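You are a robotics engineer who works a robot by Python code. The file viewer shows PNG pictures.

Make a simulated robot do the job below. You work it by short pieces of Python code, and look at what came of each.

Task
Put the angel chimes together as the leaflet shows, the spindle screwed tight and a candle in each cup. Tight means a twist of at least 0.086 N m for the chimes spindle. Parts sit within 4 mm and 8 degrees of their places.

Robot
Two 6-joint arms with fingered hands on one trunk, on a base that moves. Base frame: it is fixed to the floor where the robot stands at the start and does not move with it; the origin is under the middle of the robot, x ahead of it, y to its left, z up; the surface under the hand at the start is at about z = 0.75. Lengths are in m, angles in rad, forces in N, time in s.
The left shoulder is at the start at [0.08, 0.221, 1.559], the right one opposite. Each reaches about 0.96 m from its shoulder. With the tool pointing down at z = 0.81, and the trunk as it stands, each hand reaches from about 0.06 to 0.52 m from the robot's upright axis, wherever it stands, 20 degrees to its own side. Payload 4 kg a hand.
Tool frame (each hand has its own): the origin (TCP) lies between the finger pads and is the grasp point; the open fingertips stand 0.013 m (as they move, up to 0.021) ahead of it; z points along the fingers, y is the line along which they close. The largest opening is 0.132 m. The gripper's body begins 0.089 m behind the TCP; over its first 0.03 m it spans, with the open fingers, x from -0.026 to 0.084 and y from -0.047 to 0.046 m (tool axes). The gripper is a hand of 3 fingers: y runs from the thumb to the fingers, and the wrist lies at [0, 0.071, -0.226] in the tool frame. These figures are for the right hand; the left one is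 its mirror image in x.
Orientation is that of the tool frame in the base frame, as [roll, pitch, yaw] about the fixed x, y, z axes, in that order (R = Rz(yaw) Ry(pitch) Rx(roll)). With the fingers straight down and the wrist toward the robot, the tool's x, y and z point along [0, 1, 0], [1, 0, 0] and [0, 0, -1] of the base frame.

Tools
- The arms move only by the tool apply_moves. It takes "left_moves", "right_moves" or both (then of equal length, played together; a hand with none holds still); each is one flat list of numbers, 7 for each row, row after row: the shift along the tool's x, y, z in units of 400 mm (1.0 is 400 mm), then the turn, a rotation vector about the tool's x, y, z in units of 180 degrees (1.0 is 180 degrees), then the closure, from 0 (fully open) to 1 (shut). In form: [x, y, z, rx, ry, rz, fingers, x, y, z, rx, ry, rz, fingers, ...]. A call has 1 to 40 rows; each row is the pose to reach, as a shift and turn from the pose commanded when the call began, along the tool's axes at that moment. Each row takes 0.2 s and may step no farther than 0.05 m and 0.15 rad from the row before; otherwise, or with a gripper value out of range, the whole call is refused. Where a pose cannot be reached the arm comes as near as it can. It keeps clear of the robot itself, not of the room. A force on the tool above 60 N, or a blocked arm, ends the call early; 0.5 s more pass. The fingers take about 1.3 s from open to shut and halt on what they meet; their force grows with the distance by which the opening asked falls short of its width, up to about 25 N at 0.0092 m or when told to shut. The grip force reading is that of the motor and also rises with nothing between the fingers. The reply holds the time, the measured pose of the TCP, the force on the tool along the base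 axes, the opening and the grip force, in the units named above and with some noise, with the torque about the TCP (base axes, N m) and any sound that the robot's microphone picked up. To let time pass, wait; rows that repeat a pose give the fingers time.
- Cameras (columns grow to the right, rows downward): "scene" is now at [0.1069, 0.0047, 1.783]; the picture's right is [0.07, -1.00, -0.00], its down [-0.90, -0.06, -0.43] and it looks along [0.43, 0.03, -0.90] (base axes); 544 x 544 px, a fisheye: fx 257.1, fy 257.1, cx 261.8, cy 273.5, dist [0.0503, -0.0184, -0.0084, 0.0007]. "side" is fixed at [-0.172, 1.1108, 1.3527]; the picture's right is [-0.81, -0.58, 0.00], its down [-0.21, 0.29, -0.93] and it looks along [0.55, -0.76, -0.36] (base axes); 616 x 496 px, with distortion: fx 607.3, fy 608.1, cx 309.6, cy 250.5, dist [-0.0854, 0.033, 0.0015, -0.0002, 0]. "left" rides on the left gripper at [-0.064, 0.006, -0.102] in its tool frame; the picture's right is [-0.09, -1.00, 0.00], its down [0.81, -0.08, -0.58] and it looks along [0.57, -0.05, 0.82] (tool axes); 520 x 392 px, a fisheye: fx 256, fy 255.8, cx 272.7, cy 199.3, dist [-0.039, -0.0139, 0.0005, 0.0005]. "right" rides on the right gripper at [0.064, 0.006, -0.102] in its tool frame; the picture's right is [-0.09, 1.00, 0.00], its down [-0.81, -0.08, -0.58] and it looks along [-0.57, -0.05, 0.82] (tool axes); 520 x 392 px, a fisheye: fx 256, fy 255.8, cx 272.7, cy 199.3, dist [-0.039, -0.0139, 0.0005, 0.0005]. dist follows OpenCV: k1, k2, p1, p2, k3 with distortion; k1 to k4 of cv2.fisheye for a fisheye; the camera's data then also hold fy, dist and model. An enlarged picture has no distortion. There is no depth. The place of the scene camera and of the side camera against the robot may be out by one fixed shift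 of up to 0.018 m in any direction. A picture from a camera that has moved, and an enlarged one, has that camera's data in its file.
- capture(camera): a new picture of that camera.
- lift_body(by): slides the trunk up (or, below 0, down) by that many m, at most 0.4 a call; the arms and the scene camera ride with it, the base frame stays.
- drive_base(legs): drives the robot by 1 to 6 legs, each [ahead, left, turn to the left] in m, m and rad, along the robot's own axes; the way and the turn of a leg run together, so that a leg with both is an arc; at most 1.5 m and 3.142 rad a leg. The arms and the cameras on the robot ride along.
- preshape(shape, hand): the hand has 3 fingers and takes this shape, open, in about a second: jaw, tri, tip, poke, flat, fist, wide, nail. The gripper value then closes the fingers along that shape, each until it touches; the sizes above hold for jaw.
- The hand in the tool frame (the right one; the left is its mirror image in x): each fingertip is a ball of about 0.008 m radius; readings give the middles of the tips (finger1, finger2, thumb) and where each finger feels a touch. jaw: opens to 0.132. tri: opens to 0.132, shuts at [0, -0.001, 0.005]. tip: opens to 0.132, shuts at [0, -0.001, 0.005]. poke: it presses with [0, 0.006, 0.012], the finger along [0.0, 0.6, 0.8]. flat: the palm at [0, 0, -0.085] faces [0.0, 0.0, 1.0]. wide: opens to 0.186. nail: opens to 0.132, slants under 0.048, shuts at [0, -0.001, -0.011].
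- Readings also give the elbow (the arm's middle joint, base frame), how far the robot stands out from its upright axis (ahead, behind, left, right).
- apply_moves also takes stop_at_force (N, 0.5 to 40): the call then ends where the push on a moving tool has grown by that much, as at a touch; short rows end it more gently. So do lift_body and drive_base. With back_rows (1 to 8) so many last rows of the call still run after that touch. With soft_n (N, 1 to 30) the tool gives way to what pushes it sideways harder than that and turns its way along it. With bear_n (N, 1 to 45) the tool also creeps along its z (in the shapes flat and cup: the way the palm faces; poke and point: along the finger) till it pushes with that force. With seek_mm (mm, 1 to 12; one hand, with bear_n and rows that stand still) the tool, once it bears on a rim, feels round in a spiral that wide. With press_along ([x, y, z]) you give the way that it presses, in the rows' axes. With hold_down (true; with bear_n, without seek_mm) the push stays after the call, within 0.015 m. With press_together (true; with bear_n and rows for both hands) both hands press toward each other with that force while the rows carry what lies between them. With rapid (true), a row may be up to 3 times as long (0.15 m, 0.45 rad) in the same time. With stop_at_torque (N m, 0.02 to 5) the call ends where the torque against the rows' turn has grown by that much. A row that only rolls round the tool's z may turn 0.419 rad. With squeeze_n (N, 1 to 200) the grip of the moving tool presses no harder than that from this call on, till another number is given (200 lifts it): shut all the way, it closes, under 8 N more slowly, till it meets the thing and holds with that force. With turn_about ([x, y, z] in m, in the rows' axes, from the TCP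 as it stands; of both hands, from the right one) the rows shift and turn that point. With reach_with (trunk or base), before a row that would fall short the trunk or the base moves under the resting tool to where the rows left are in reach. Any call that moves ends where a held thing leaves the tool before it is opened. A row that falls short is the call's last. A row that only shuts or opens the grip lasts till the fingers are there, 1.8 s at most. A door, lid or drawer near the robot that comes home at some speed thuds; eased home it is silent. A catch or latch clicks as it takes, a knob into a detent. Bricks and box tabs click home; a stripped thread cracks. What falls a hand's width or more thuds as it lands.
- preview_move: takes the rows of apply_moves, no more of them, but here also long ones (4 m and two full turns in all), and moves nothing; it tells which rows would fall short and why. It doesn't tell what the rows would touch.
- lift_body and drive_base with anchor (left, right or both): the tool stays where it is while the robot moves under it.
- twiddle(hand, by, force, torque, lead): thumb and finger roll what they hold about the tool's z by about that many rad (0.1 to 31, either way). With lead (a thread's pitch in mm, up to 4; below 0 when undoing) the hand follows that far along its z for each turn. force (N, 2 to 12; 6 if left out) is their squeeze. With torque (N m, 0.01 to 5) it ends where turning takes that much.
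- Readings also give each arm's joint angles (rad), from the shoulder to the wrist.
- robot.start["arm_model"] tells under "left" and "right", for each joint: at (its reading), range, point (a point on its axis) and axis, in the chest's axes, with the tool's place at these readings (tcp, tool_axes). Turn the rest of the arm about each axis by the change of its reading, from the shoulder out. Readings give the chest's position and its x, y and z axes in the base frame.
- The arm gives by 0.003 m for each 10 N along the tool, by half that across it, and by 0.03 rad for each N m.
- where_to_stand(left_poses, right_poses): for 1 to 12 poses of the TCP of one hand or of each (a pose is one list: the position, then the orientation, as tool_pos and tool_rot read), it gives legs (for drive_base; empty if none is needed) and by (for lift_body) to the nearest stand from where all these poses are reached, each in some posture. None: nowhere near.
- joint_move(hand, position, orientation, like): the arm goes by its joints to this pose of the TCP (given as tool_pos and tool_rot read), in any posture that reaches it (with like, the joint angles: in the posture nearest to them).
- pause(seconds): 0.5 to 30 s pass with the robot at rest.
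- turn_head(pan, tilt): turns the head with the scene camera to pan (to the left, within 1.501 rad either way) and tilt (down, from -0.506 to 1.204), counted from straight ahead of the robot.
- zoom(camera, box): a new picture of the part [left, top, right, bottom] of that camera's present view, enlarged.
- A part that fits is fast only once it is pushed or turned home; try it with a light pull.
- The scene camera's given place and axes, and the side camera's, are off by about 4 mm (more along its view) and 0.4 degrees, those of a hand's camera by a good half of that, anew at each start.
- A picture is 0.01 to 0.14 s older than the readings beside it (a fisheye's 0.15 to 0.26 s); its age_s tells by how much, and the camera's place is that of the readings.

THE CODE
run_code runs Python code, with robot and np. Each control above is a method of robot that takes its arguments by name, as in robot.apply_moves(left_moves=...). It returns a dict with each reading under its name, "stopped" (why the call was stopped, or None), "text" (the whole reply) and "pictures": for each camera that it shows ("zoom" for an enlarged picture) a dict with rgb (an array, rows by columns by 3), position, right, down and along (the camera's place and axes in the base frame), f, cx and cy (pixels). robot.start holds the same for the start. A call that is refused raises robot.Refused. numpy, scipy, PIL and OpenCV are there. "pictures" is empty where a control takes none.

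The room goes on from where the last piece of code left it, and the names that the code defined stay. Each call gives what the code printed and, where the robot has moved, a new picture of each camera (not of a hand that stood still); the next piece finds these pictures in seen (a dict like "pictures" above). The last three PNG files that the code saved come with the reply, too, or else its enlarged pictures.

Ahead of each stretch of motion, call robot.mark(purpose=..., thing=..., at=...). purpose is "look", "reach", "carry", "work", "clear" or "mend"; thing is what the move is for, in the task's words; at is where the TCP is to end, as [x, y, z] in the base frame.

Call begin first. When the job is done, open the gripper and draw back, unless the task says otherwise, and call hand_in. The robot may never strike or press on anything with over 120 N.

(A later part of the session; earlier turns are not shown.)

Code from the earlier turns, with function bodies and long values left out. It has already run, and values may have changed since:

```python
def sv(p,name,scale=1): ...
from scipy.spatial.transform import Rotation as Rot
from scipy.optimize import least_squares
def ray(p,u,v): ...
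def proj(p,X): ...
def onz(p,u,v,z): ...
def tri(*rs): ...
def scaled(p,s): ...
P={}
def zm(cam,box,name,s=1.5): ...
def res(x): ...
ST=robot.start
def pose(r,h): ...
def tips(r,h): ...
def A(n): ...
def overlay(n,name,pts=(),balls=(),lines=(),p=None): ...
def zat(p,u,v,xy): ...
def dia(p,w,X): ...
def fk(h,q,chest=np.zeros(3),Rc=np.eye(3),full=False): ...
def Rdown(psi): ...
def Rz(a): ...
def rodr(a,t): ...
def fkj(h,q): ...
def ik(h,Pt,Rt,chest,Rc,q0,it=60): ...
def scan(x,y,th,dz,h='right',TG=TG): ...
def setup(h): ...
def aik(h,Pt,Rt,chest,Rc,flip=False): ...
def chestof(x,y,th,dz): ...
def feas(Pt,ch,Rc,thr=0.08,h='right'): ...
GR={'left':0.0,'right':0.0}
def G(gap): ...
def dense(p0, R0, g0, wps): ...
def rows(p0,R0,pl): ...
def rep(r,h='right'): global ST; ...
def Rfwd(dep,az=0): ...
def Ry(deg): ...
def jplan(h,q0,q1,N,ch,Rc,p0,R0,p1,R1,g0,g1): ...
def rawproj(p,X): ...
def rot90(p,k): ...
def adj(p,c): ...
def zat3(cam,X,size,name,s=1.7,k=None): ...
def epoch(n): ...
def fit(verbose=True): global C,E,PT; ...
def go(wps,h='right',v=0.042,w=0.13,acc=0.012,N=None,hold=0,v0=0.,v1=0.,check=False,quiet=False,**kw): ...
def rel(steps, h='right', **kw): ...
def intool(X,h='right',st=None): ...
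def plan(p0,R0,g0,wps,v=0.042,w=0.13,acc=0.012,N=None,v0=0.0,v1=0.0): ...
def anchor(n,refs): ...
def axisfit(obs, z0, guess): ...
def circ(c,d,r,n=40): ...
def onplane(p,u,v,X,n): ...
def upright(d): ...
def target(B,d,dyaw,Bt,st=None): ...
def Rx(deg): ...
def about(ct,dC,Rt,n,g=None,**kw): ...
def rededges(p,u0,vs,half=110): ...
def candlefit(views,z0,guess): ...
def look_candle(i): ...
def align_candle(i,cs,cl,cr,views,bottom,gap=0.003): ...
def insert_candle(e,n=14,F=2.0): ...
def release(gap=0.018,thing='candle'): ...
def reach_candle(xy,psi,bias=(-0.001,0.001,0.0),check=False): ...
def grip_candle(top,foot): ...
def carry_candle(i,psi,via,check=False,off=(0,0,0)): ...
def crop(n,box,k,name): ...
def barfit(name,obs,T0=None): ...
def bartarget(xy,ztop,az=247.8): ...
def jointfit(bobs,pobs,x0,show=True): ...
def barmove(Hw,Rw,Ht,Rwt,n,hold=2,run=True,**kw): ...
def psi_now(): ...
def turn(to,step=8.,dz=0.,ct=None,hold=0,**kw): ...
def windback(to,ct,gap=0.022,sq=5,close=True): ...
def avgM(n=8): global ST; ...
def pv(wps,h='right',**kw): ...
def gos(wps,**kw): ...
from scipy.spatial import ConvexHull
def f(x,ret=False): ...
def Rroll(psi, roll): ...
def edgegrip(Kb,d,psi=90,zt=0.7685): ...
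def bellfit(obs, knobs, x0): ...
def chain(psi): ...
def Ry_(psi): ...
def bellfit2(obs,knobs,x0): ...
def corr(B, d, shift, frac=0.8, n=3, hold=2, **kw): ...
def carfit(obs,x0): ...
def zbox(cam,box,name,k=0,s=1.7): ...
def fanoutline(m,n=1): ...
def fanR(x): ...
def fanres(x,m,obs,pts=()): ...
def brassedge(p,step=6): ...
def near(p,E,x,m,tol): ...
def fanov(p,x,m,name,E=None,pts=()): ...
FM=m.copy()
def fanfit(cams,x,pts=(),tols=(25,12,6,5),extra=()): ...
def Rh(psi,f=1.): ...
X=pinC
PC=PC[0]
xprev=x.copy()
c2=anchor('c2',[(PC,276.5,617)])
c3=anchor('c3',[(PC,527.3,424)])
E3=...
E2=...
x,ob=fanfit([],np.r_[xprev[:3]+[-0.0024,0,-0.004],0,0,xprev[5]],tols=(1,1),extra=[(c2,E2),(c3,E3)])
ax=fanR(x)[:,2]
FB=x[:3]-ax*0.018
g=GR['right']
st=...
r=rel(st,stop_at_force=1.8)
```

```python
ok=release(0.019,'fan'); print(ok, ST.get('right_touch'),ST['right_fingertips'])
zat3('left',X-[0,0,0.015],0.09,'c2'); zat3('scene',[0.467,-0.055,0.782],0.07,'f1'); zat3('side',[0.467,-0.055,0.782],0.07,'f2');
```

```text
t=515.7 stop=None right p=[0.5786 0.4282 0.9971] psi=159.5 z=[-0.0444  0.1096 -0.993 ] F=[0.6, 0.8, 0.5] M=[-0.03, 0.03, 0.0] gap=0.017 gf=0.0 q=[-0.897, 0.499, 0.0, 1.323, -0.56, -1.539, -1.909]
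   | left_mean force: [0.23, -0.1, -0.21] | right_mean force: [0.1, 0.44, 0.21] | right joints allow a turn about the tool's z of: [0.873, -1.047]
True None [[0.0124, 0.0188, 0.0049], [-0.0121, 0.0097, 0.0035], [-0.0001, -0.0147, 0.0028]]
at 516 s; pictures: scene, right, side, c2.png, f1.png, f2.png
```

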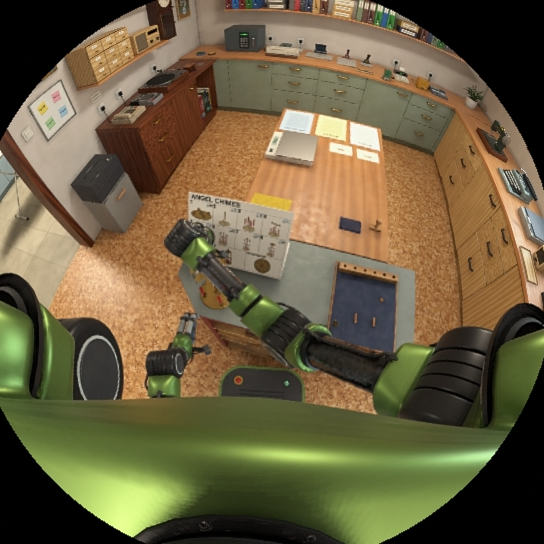

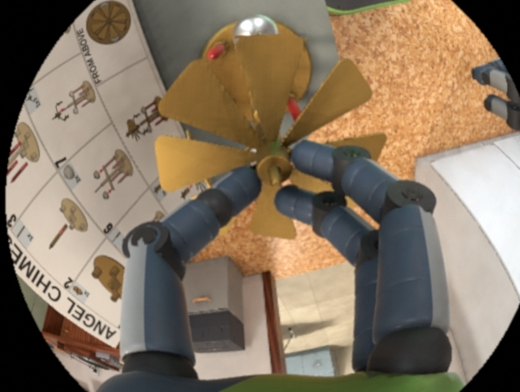

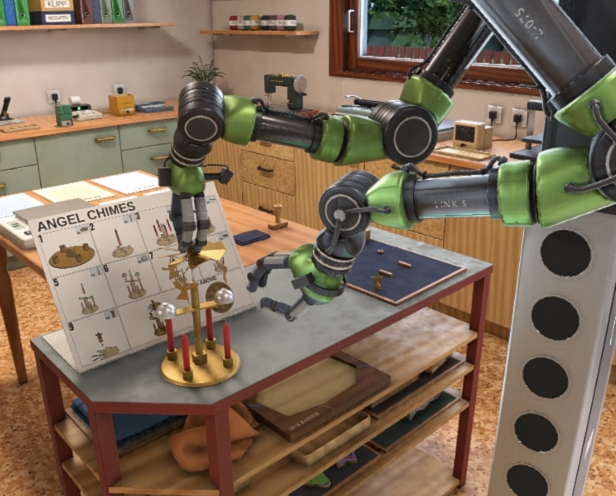

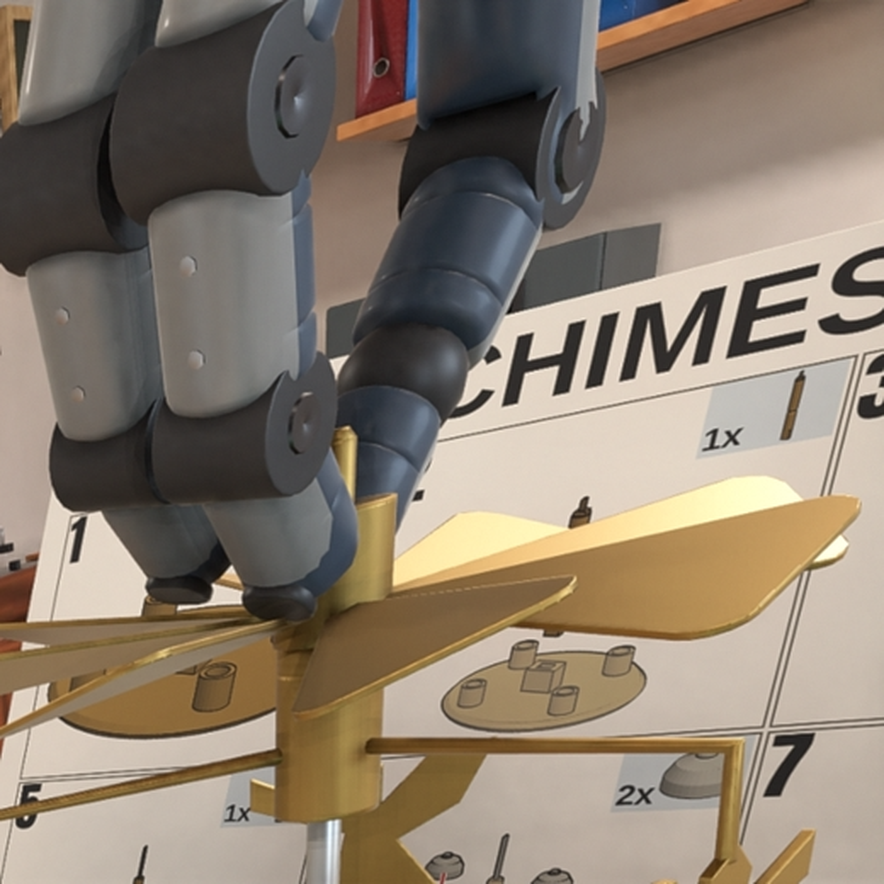

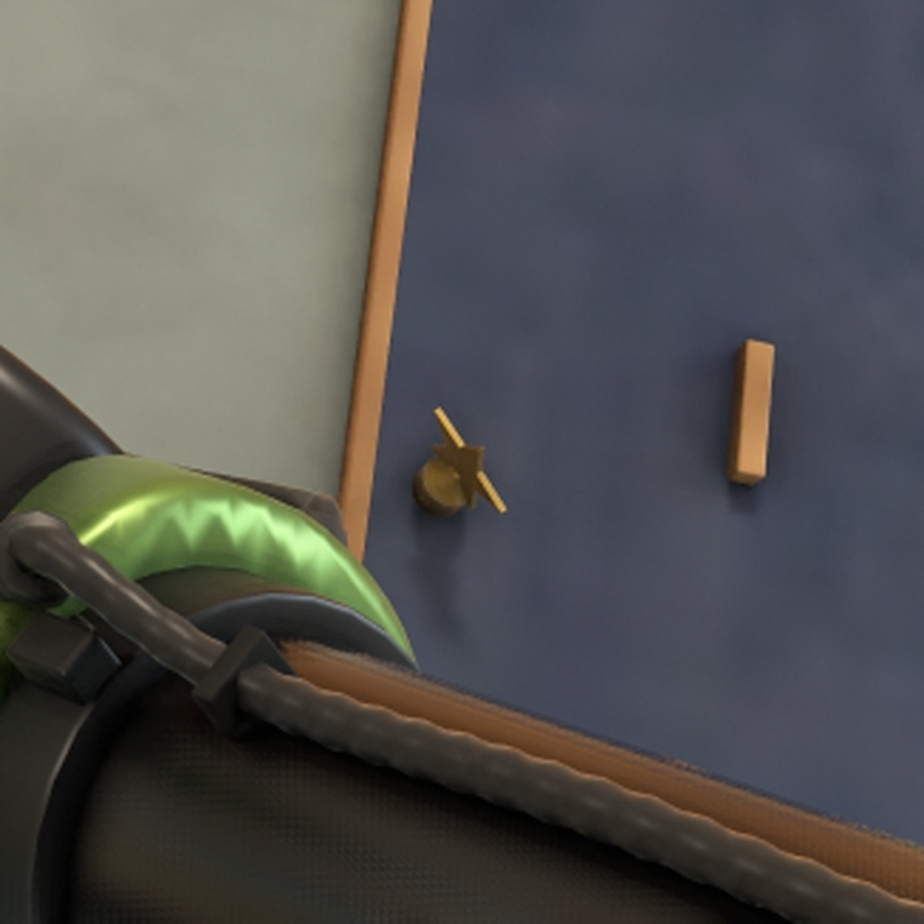

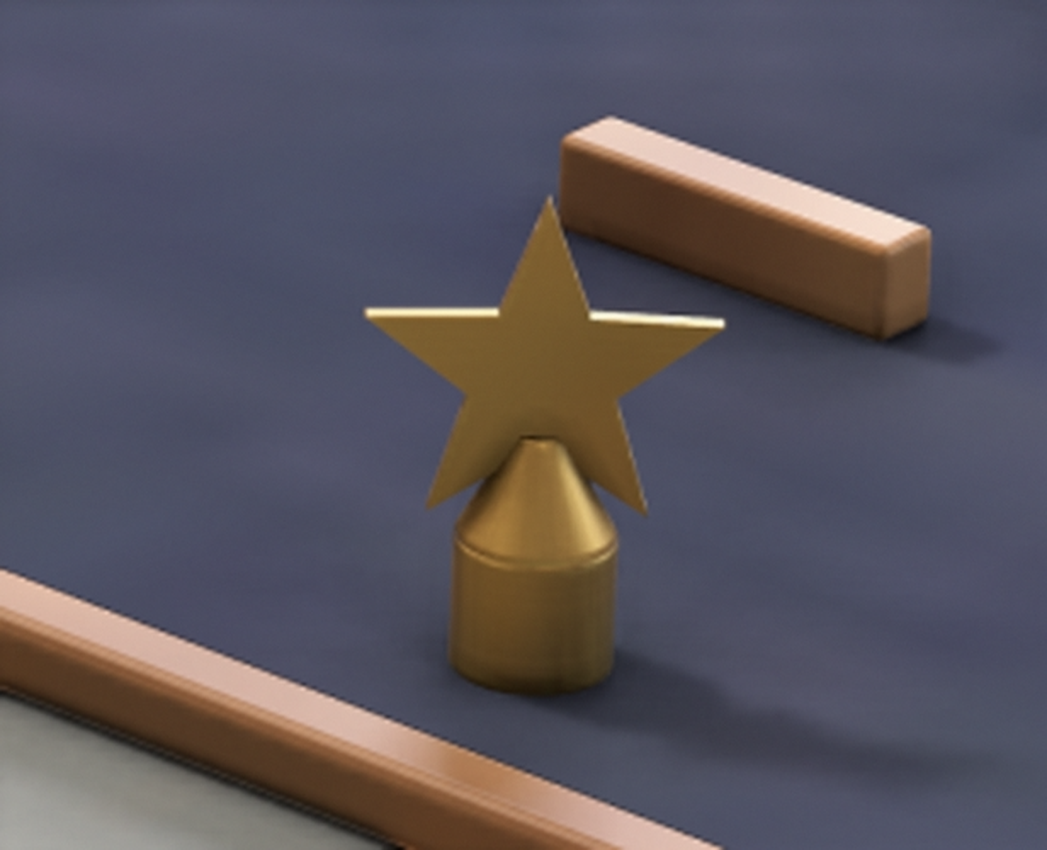

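```python
f1=A('f1'); f2=A('f2')
ta=tri(ray(f1,438,409),ray(f2,366,313)); tb=tri(ray(f1,504,512),ray(f2,724,324)); tt_=tri(ray(f1,484,447),ray(f2,549,197)); print(ta,tb,tt_)
SC=(ta[0]+tb[0])/2; az=np.degrees(np.arctan2(*(ta[0]-tb[0])[1::-1])); print(SC,az,np.linalg.norm(ta[0]-tb[0]))
vert=(np.r_[SC[:2],0],np.array([0,0,1.])); print([tri(ray(f2,u,v),vert)[0][2].round(4) for u,v in((532,662),(536,540),(539,438))],'dia',165/f2['f']*((SC-f2['position'])@f2['along']))
p0,R0=pose(ST,'right'); g=G(0.032); psi=az+90; Rs=Rroll(psi,-2)
Sr=np.array([0.4675,-0.0547,0.]); ph=np.r_[Sr[:2],0.797]-Rdown(psi)@np.array([0.0055,0.001,0])
wps=[(p0+[0,0,0.010],R0,G(0.023),0.004),(p0+[0,-0.002,0.046],R0,g,0.012),(np.array([0.555,0.27,1.035]),Rroll(150,-2),g,0.05),(np.array([0.485,0.0,0.90]),Rroll(psi+4,-2),g,0.05),(ph+[0,0.001,0.045],Rs,g,0.02),(ph,Rs,g)]
robot.mark(purpose='reach',thing='star',at=[float(ph[0]),float(ph[1]),0.773])
r=gos(wps,v0=(0.025,0.010),v1=(0.035,0.012),hold=2)
zat3('right',Sr+[0,0,0.777],0.07,'s2'); zat3('left',[0.574,0.4235,0.99],0.12,'c0'); zat3('side',[0.574,0.4235,0.99],0.14,'c1');
```

```text
(array([ 0.4784, -0.0464,  0.7933]), [np.float64(0.3), np.float64(0.3)]) (array([ 0.4506, -0.0628,  0.7934]), [np.float64(0.4), np.float64(0.4)]) (array([ 0.465 , -0.0552,  0.805 ]), [np.float64(0.2), np.float64(0.2)])
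[ 0.4645 -0.0546  0.7934] 30.54994503286697 0.0322947212457328
[np.float64(0.7593), np.float64(0.7715), np.float64(0.7816)] dia 0.014918927771615532
every row is in reach
t=521.3 stop=None right p=[ 0.4717 -0.0522  0.7953] psi=120.7 z=[-0.0196  0.0309 -0.9993] F=[0.6, -1.2, 0.9] M=[0.02, -0.03, -0.01] gap=0.0293 gf=0.1 q=[-0.031, -0.288, 0.0, 1.684, -0.641, -1.131, -1.869]
   | left_mean force: [0.05, 0.19, -0.11] | right_mean force: [0.25, -0.02, 0.21] | right joints allow a turn about the tool's z of: [1.571, -0.698]
at 521 s; pictures: scene, right, side, s2.png, c0.png, c1.png
```

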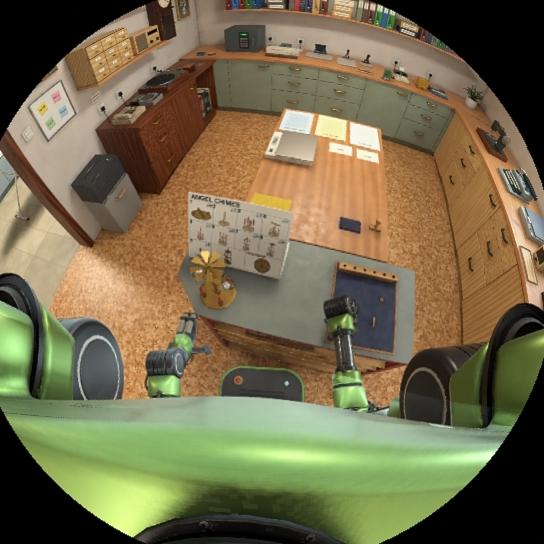

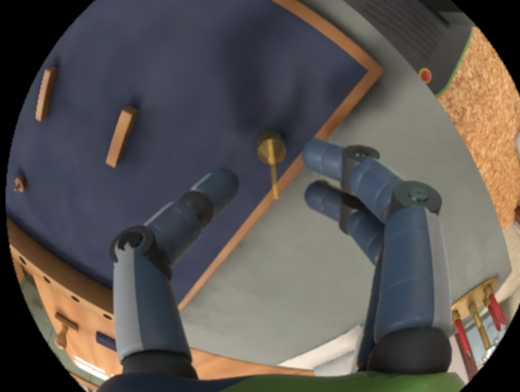

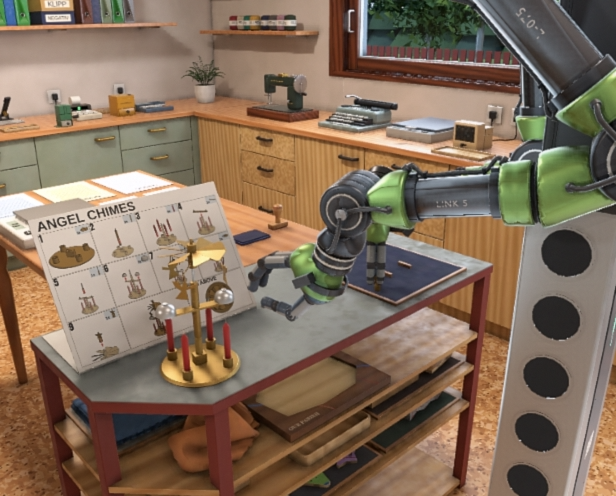

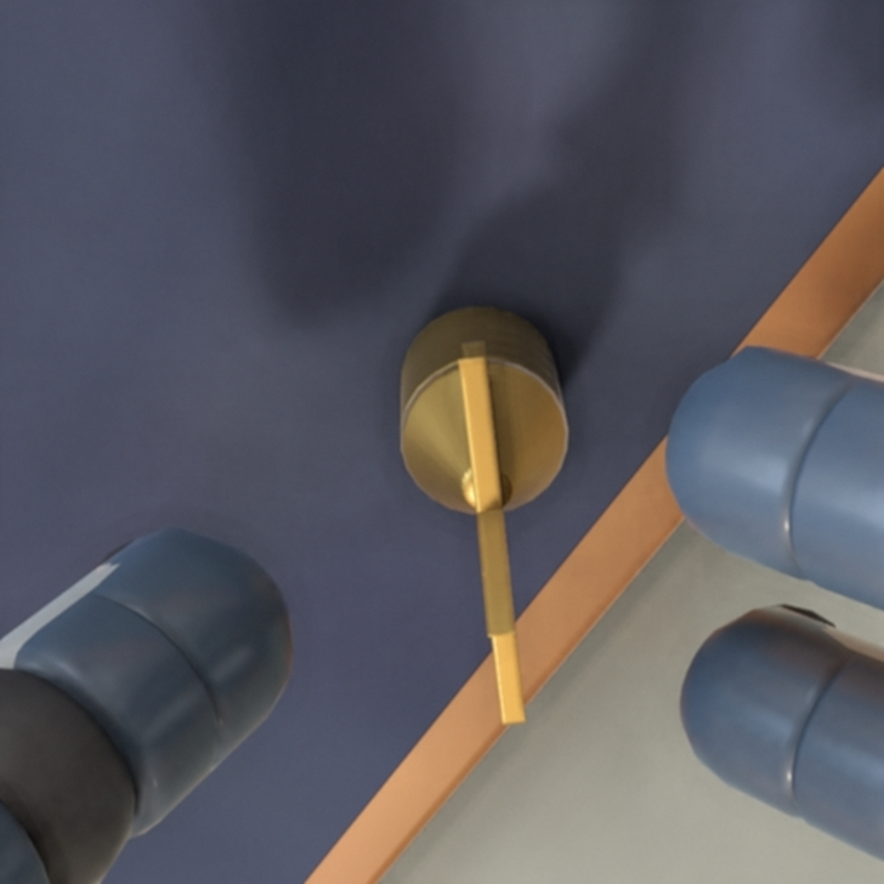

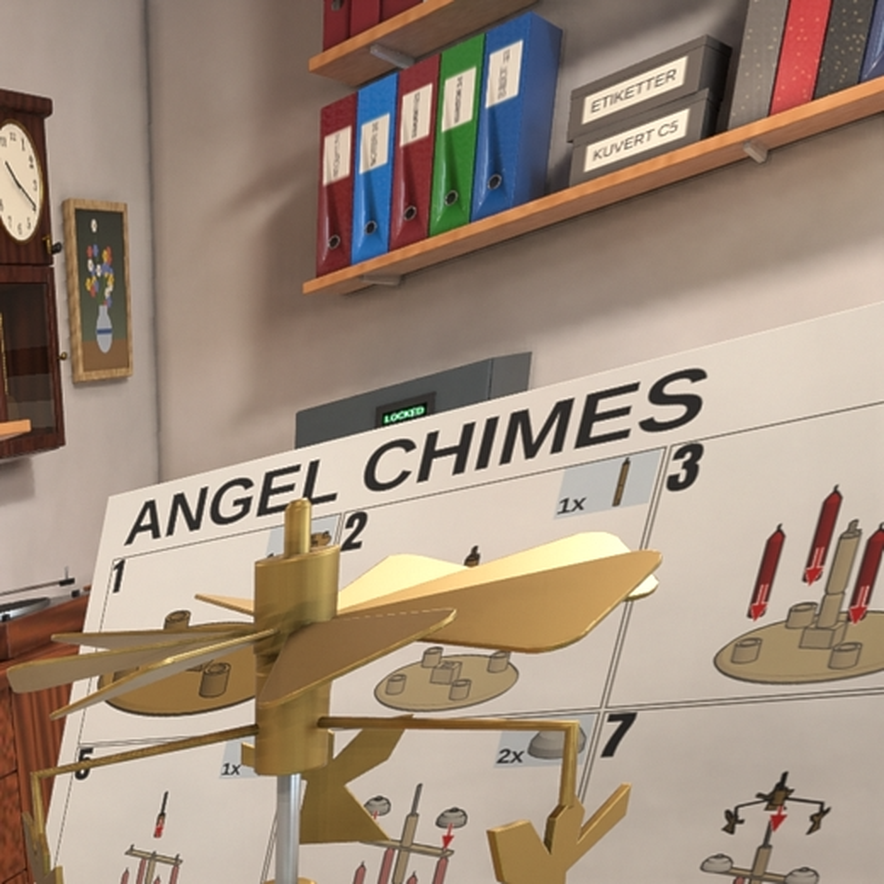

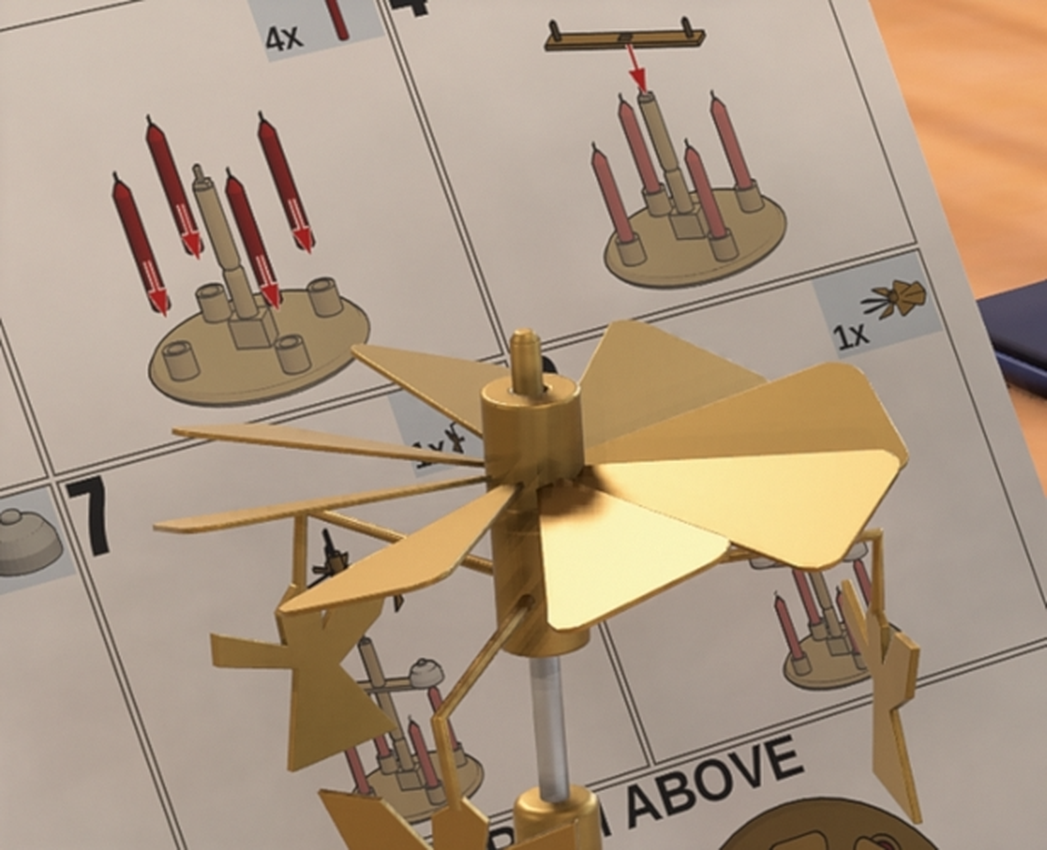

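```python
s2=A('s2'); P['t0']=P['s2']
for zh in (0.769,0.771,0.773):
    H=onz(s2,485,435,zh); Ta=onz(s2,471,360,zh+0.0225); Tb=onz(s2,513,722,zh+0.0225); Tt=onz(s2,501,634,zh+0.0335)
    print(zh,np.round(H,4),np.round(intool(H)*1000,1),'dia',round(168/s2['f']*((H-s2['position'])@s2['along'])*1000,2),'span',round(np.linalg.norm(Ta-Tb)*1000,1),np.round(((Ta+Tb)/2-H)*1000,1),np.round((Tt-H)*1000,1),np.degrees(np.arctan2(*(Tb-Ta)[1::-1])).round(1))
```

```text
0.769 [ 0.4661 -0.0515  0.769 ] [ 4.4  2.5 26.4] dia 15.27 span 32.4 [ 0.1 -0.1 22.5] [ 0.6  0.2 33.5] 31.2
0.771 [ 0.4653 -0.052   0.771 ] [ 5.3  2.6 24.4] dia 15.04 span 31.8 [-0.  -0.2 22.5] [ 0.3  0.  33.5] 31.2
0.773 [ 0.4646 -0.0524  0.773 ] [ 6.2  2.6 22.4] dia 14.8 span 31.2 [-0.2 -0.3 22.5] [ 0.  -0.1 33.5] 31.2
at 521 s; pictures: none, as the robot has not moved
```

```python
d=Rdown(120.7)@np.array([-0.0003,0.0018,0])
zs=[(0.003,.3,0.031),(0.008,.7,0.029),(0.013,1,0.027),(0.017,1,0.026),(0.0195,1,0.026),(0.021,1,0.026),(0.0225,1,0.026),(0.024,1,0.026),(0.025,1,0.026)]
r=rel([(d[0]*t,d[1]*t,-z,0,G(gp)) for z,t,gp in zs],stop_at_force=2)
print(r.get('right_touch'),r['right_fingertips'],tips(r,'right'))
zat3('right',Sr+[0,0,0.777],0.07,'s2'); zat3('side',Sr+[0,0,0.78],0.07,'f2');
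```

```text
t=523.5 stop=stopped in row 9 (right hand): the force on the tool changed by as much as was asked; the commanded pose now lies on the row's line, as far along as the tool got right p=[ 0.471  -0.0514  0.774 ] psi=120.7 z=[-0.0196  0.0309 -0.9993] F=[0.0, 0.2, 0.9] M=[-0.06, -0.01, -0.01] gap=0.025 gf=0.0 q=[-0.037, -0.269, 0.0, 1.602, -0.661, -1.084, -1.822]
   | right_touch: [-, -, [-0.0013, -0.0242, 0.0153]] | right joints allow a turn about the tool's z of: [1.745, -0.698] | stopped in row 9 (right hand): the force on the tool changed by as much as was asked; the commanded pose now lies on the row's line, as far along as the tool got
[None, None, [-0.0013, -0.0242, 0.0153]] [[0.012, 0.0206, 0.0057], [-0.0121, 0.021, 0.0052], [-0.0004, -0.0224, 0.0044]] [[ 0.4501 -0.0397  0.7691]
 [ 0.4706 -0.027   0.7696]
 [ 0.4827 -0.0703  0.7688]]
at 523 s; pictures: scene, right, side, s2.png, f2.png
```

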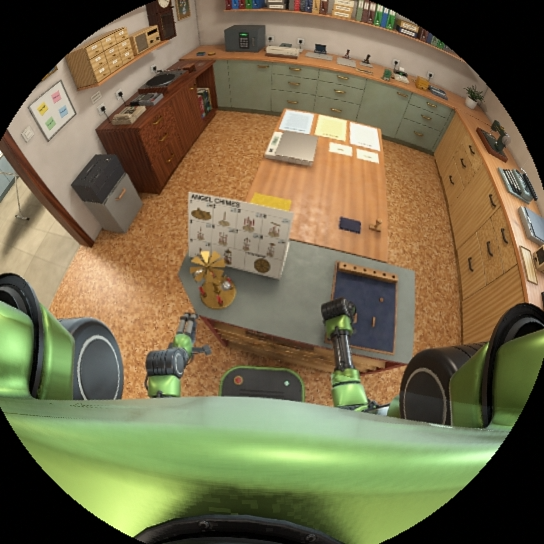

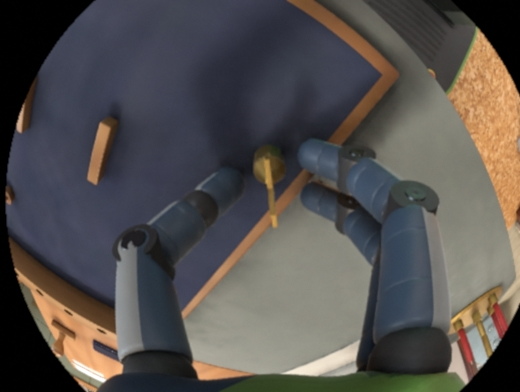

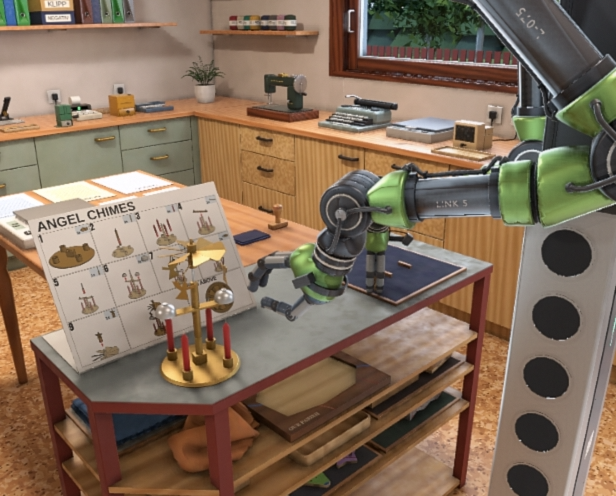

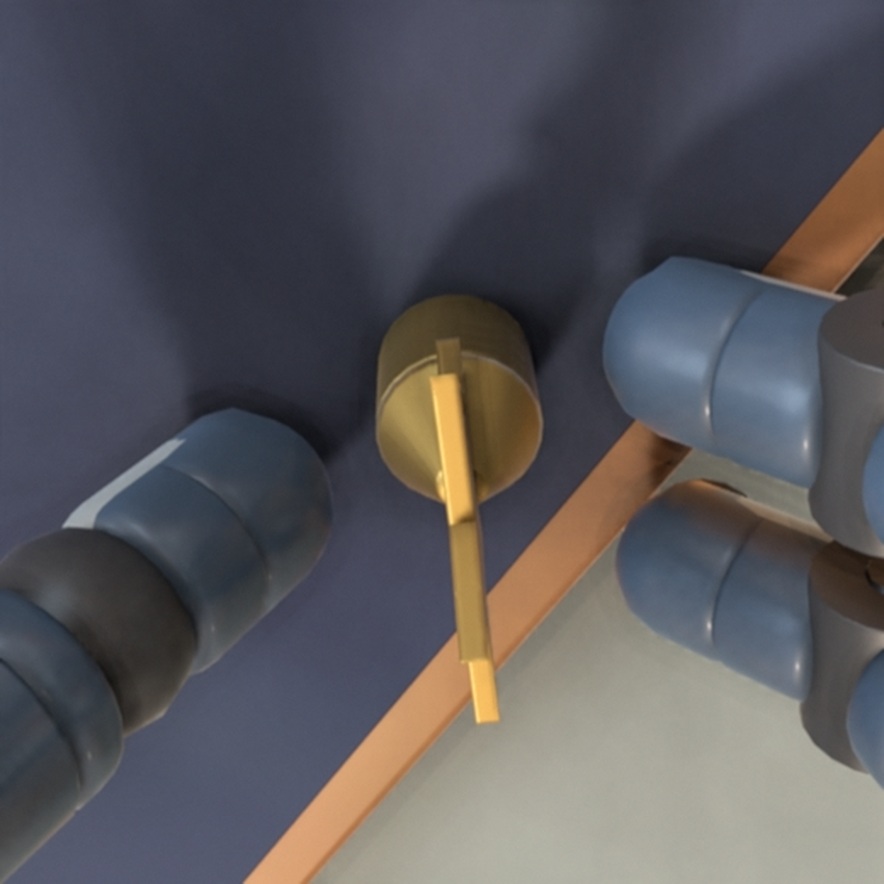

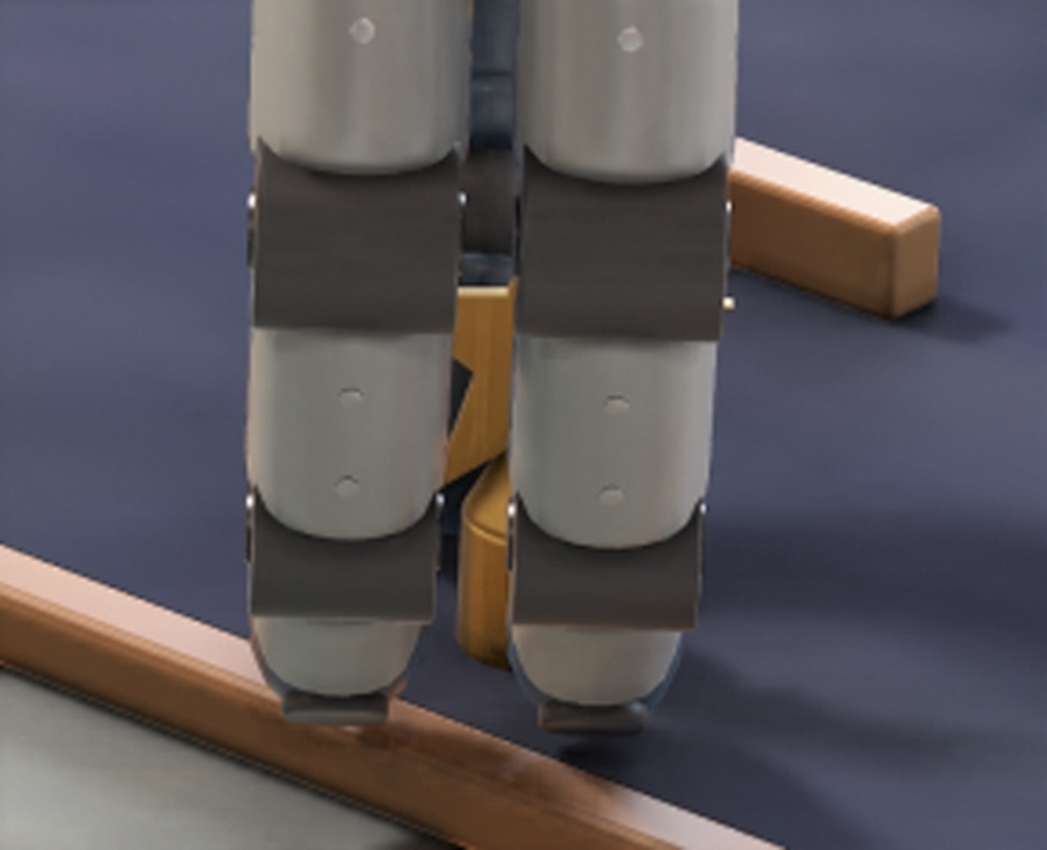

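```python
s2=A('s2'); H=onz(s2,459,427,0.7705); print(intool(H))
r=rel([(0,0,-0.0006,0,G(0.018)),(0,0,-0.0015,0,G(0.014))]+[(0,0,-0.0015,0,G(0.003))]*3,squeeze_n=5)
print(r.get('right_touch'),r['right_fingertips'],tips(r,'right'))
zat3('right',Sr+[0,0,0.777],0.07,'s2'); zat3('side',Sr+[0,0,0.78],0.07,'f2');
```

```text
[0.0044 0.     0.0035]
t=525.7 stop=None right p=[ 0.4719 -0.0501  0.7718] psi=120.7 z=[-0.0209  0.0313 -0.9993] F=[-0.3, 0.4, -0.1] M=[0.01, 0.03, 0.01] gap=0.0131 gf=5.1 q=[-0.035, -0.267, 0.0, 1.597, -0.661, -1.08, -1.82]
   | left_mean force: [0.31, 0.06, -0.09] | right_mean force: [-0.16, 0.07, -0.06] | right_touch: [[0.0092, 0.0086, 0.0037], -, [0.0045, -0.0059, 0.0021]] | right joints allow a turn about the tool's z of: [1.745, -0.698]
[[0.0092, 0.0086, 0.0037], None, [0.0045, -0.0059, 0.0021]] [[0.0116, 0.0129, 0.0049], [-0.0126, 0.01, 0.0044], [0.0002, -0.0118, 0.0035]] [[ 0.4552 -0.0448  0.7674]
 [ 0.4775 -0.0349  0.7678]
 [ 0.4777 -0.0602  0.7679]]
at 526 s; pictures: scene, right, side, s2.png, f2.png
```

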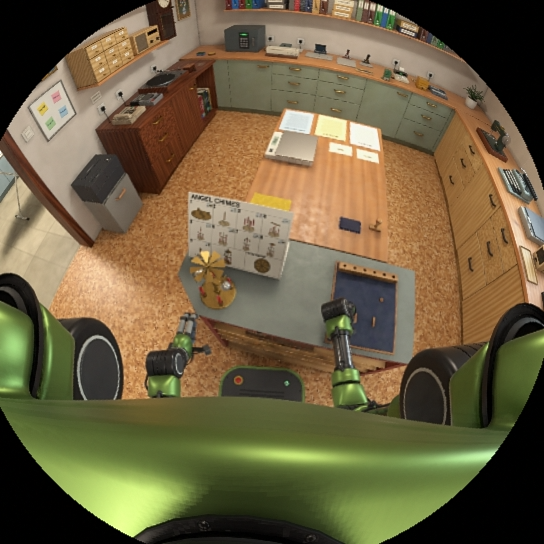

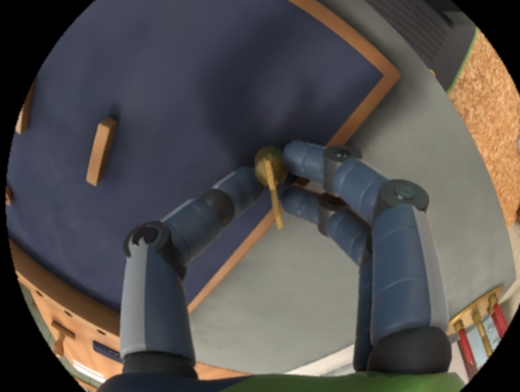

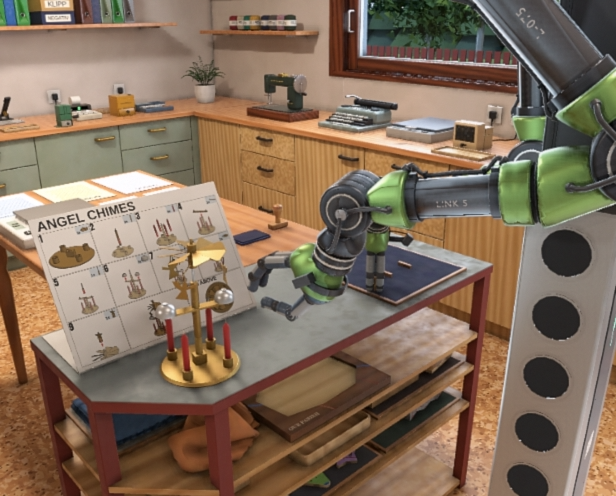

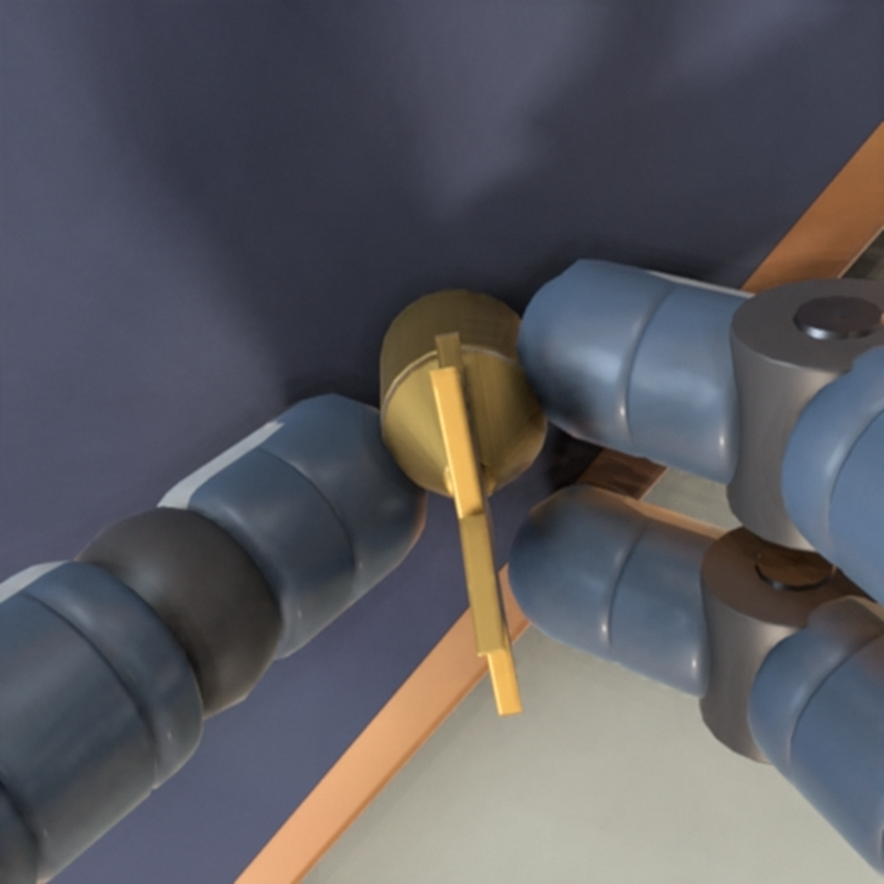

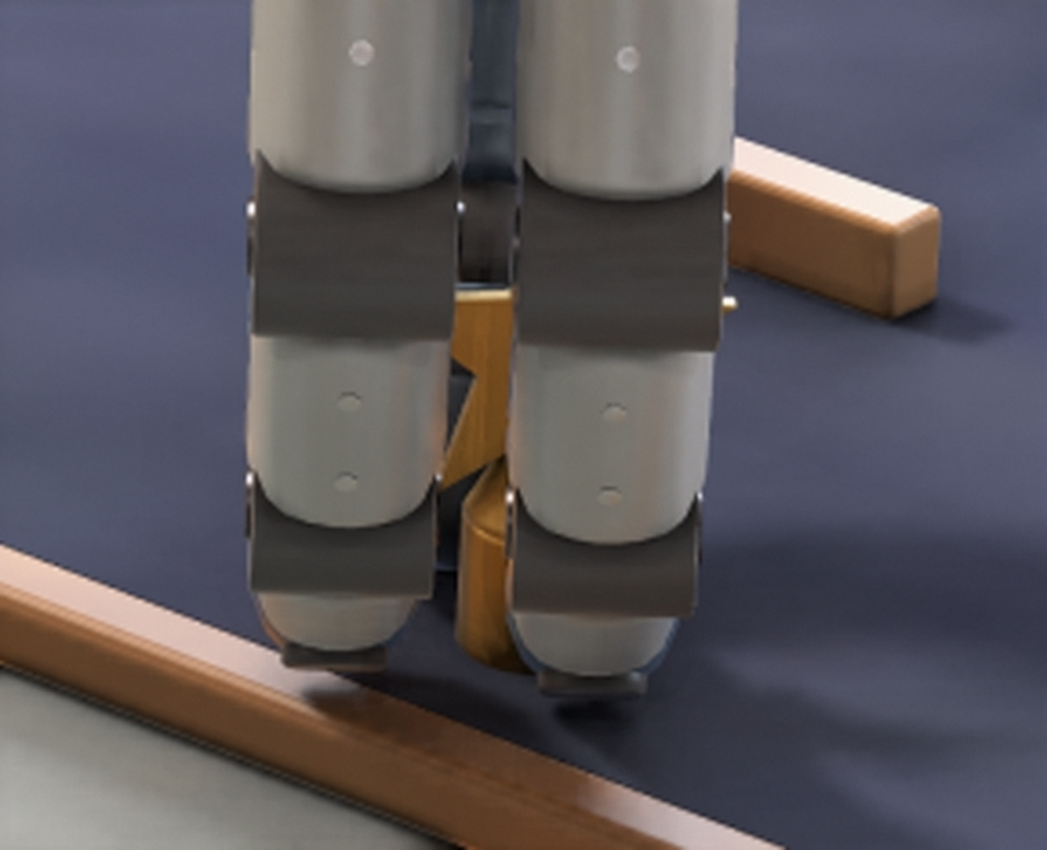

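```python
p0,R0=pose(ST,'right'); g=GR['right']; P['t1']=P['s2']; Xb=R0.T@(Sr+[0,0,0.777]-p0)
robot.mark(purpose='carry',thing='star',at=[0.577,0.428,1.009])
r=go([(p0+[0,0.002,0.020],R0,g)],v=0.008,acc=0.003,hold=2)
print(r.get('right_touch'),r['right_fingertips'])
p,R=pose(ST,'right'); zat3('right',p+R@Xb,0.07,'s2'); zat3('side',p+R@Xb,0.07,'f2');
```

```text
t=527.6 stop=None right p=[ 0.4718 -0.0484  0.7912] psi=120.7 z=[-0.0209  0.0313 -0.9993] F=[-0.3, 0.2, 0.3] M=[-0.02, 0.0, 0.05] gap=0.0098 gf=4.6 q=[-0.045, -0.283, 0.0, 1.67, -0.646, -1.133, -1.852]
   | left_mean force: [-0.31, 0.18, -0.16] | right_mean force: [-0.02, 0.05, -0.01] | right_touch: [[0.01, 0.0069, 0.0039], -, [0.0041, -0.0063, 0.0032]] | right joints allow a turn about the tool's z of: [1.571, -0.698]
[[0.01, 0.0069, 0.0039], None, [0.0041, -0.0063, 0.0032]] [[0.0116, 0.0129, 0.0049], [-0.0112, 0.0093, 0.0042], [0.0002, -0.0118, 0.0035]]
at 528 s; pictures: scene, right, side, s2.png, f2.png
```

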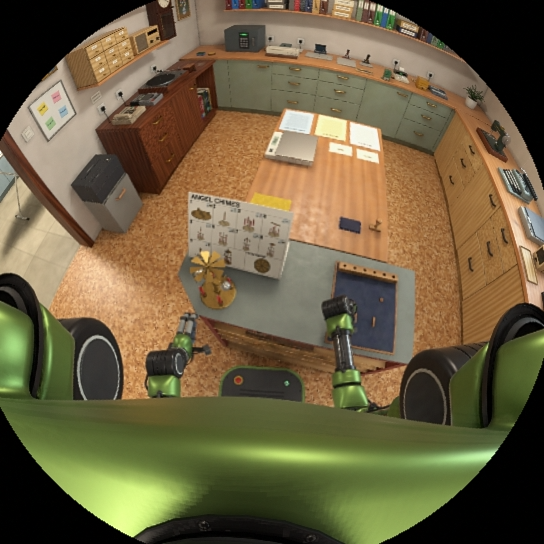

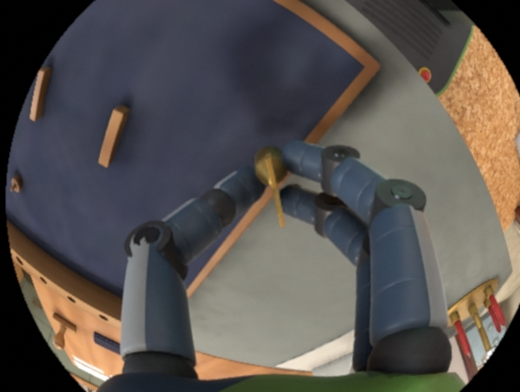

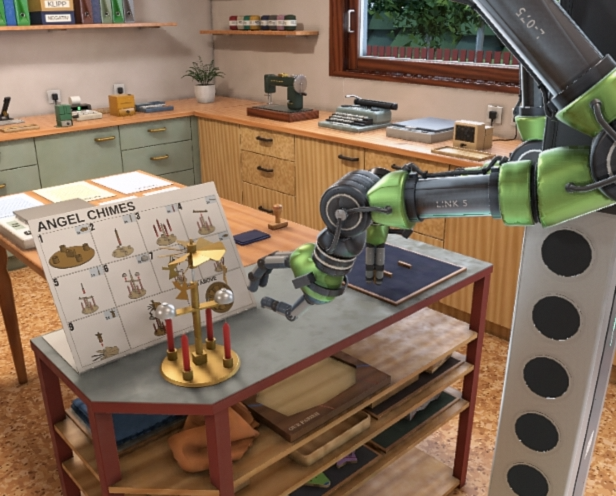

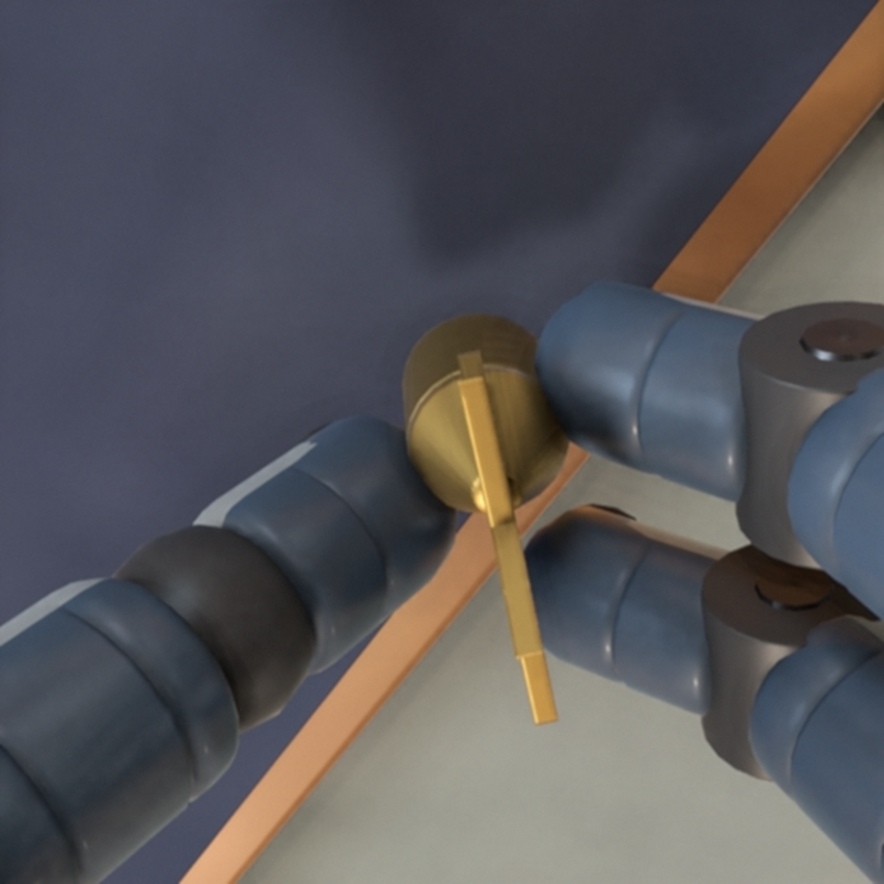

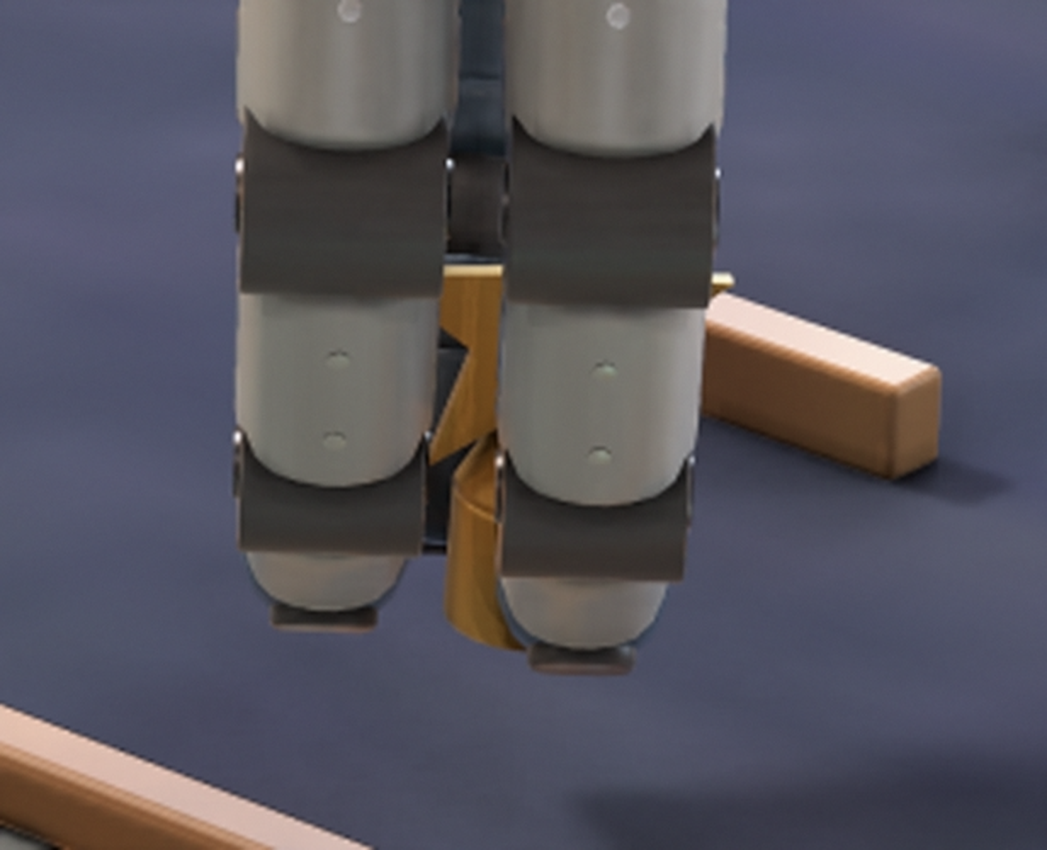

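```python
t0=A('t0'); zh=0.7705; H0=onz(t0,485,435,zh); yaw0=np.radians(211.2); n_=Rz(yaw0)[:,1]
SM={'c':np.array([0,0,0.0122])}
SM['a']=np.array([0.0161,0,0.0347]); SM['b']=np.array([-0.0161,0,0.0347]); SM['t']=np.array([0,0,0.0457]); SM['l']=np.array([0.0099,0,0.0152])
def starR(x): return Rot.from_rotvec([x[3],x[4],0]).as_matrix()@Rz(x[5])
def starfit(obs,x0,sil=(),prior=0.):
    def f(x):
        R=starR(x); out=[]
        for p,u,v,k in obs:
            X_=x[:3]+R@SM[k]; sc=np.linalg.norm(X_-p['position'])/p['f']*1000; out+=list((np.array(proj(p,X_))-[u,v])*sc)
        for p,S_ in sil:
            h=ConvexHull(np.vstack([proj(p,circ(x[:3]+R[:,2]*z,R[:,2],r,90)) for r,z in ((0.0075,0),(0.0075,0.0122),(0.002,0.022))])); sc=np.linalg.norm(x[:3]-p['position'])/p['f']*1000
            out+=list((np.array(S_)@h.equations[:,:2].T+h.equations[:,2]).max(1)*sc)
        return np.r_[out,(x[:3]-x0[:3])*prior]
    s=least_squares(f,x0,x_scale=[.001]*3+[.02]*3); print('res',np.round(s.fun,2)); print(' bottom',np.round(s.x[:3],4),'axis',np.round(starR(s.x)[:,2],3),'yaw',np.degrees(s.x[5]).round(1)); return s.x
xa=starfit([(t0,485,435,'c'),(t0,471,360,'a'),(t0,513,722,'b'),(t0,501,634,'t'),(t0,473,342,'l')],np.r_[H0[:2],0.7583,0,0,yaw0],sil=[(t0,[(477,307),(401,430),(569,432),(403,370),(553,360)])])
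s2=A('s2'); p0,R0=pose(ST,'right')
xs=starfit([(s2,488,441,'c'),(s2,472,378,'a'),(s2,546,722,'b'),(s2,531,654,'t'),(s2,470,352,'l')],np.r_[p0+R0@np.array([0.006,0.001,0.0135]),0,0,yaw0],sil=[(s2,[(478,314),(407,440),(404,385),(565,465)])])
print(intool(xs[:3]),R0.T@starR(xs)[:,2])
print('pin',tri(ray(A('c0'),299,502),ray(A('c1'),525,332)),'fan top',tri(ray(A('c0'),297,553),ray(A('c1'),530,389)))
```

```text
res [-0.07  0.01  0.05  0.1   0.07  0.16 -0.03 -0.21  0.02  0.06 -0.07 -0.01  0.17 -0.01 -0.16  0.    0.   -0.  ]
 bottom [ 0.4657 -0.0519  0.758 ] axis [0.005 0.    1.   ] yaw 211.2
res [ 0.1  -0.17  0.07  0.1   0.12  0.32 -0.13 -0.23  0.04  0.11 -0.01  0.05 -0.01  0.25  0.    0.    0.  ]
 bottom [ 0.4674 -0.0496  0.7782] axis [-0.059  0.023  0.998] yaw 216.0
[0.0044 0.0007 0.013 ] [ 0.0404  0.0876 -0.9953]
pin (array([0.5724, 0.4237, 1.0058]), [np.float64(1.0), np.float64(1.0)]) fan top (array([0.572 , 0.4239, 0.9963]), [np.float64(0.8), np.float64(0.8)])
at 528 s; pictures: none, as the robot has not moved
```

```python
g=GR['right']; ax=starR(xs)[:,2]; sb_t=intool(xs[:3]); sR_t=R0.T@starR(xs)
def Rh(psi,f=1.): return Rz(np.radians(psi-120.7))@Rot.from_rotvec(Rot.from_matrix(upright(ax)).as_rotvec()*f).as_matrix()@R0
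Rt=Rh(150.4); pt=PC+[0.0,0,0.008]-Rt@sb_t
wps=[(p0+[0.008,0.03,0.06],Rh(123,.5),g,0.03),(np.array([0.55,0.27,1.04]),Rh(149),g,0.07),(pt+[0,-0.004,0.02],Rt,g,0.014),(pt,Rt,g)]
r=gos(wps,v=0.032,w=0.08,acc=0.004,v1=(0.015,0.008),hold=2); print(r.get('right_touch'))
X=PC+[0,0,0.012]
zat3('left',X,0.065,'c2'); zat3('side',X,0.08,'c3'); p,R=pose(ST,'right'); zat3('right',p+R@Xb,0.07,'s2');
```

```text
every row is in reach
t=534.3 stop=None right p=[0.5773 0.4268 1.0274] psi=150.1 z=[-0.0993  0.0085 -0.995 ] F=[0.3, 0.4, 0.0] M=[-0.02, 0.0, 0.02] gap=0.0093 gf=5.2 q=[-0.906, 0.616, 0.0, 1.218, -0.616, -1.74, -1.862]
   | left_mean force: [-0.01, 0.13, -0.14] | right_mean force: [0.05, 0.02, -0.45] | right_touch: [[0.0088, 0.0078, 0.0045], -, [0.0036, -0.0059, 0.0024]] | right joints allow a turn about the tool's z of: [0.524, -1.222]
[[0.0088, 0.0078, 0.0045], None, [0.0036, -0.0059, 0.0024]]
at 534 s; pictures: scene, right, side, c2.png, c3.png, s2.png
```

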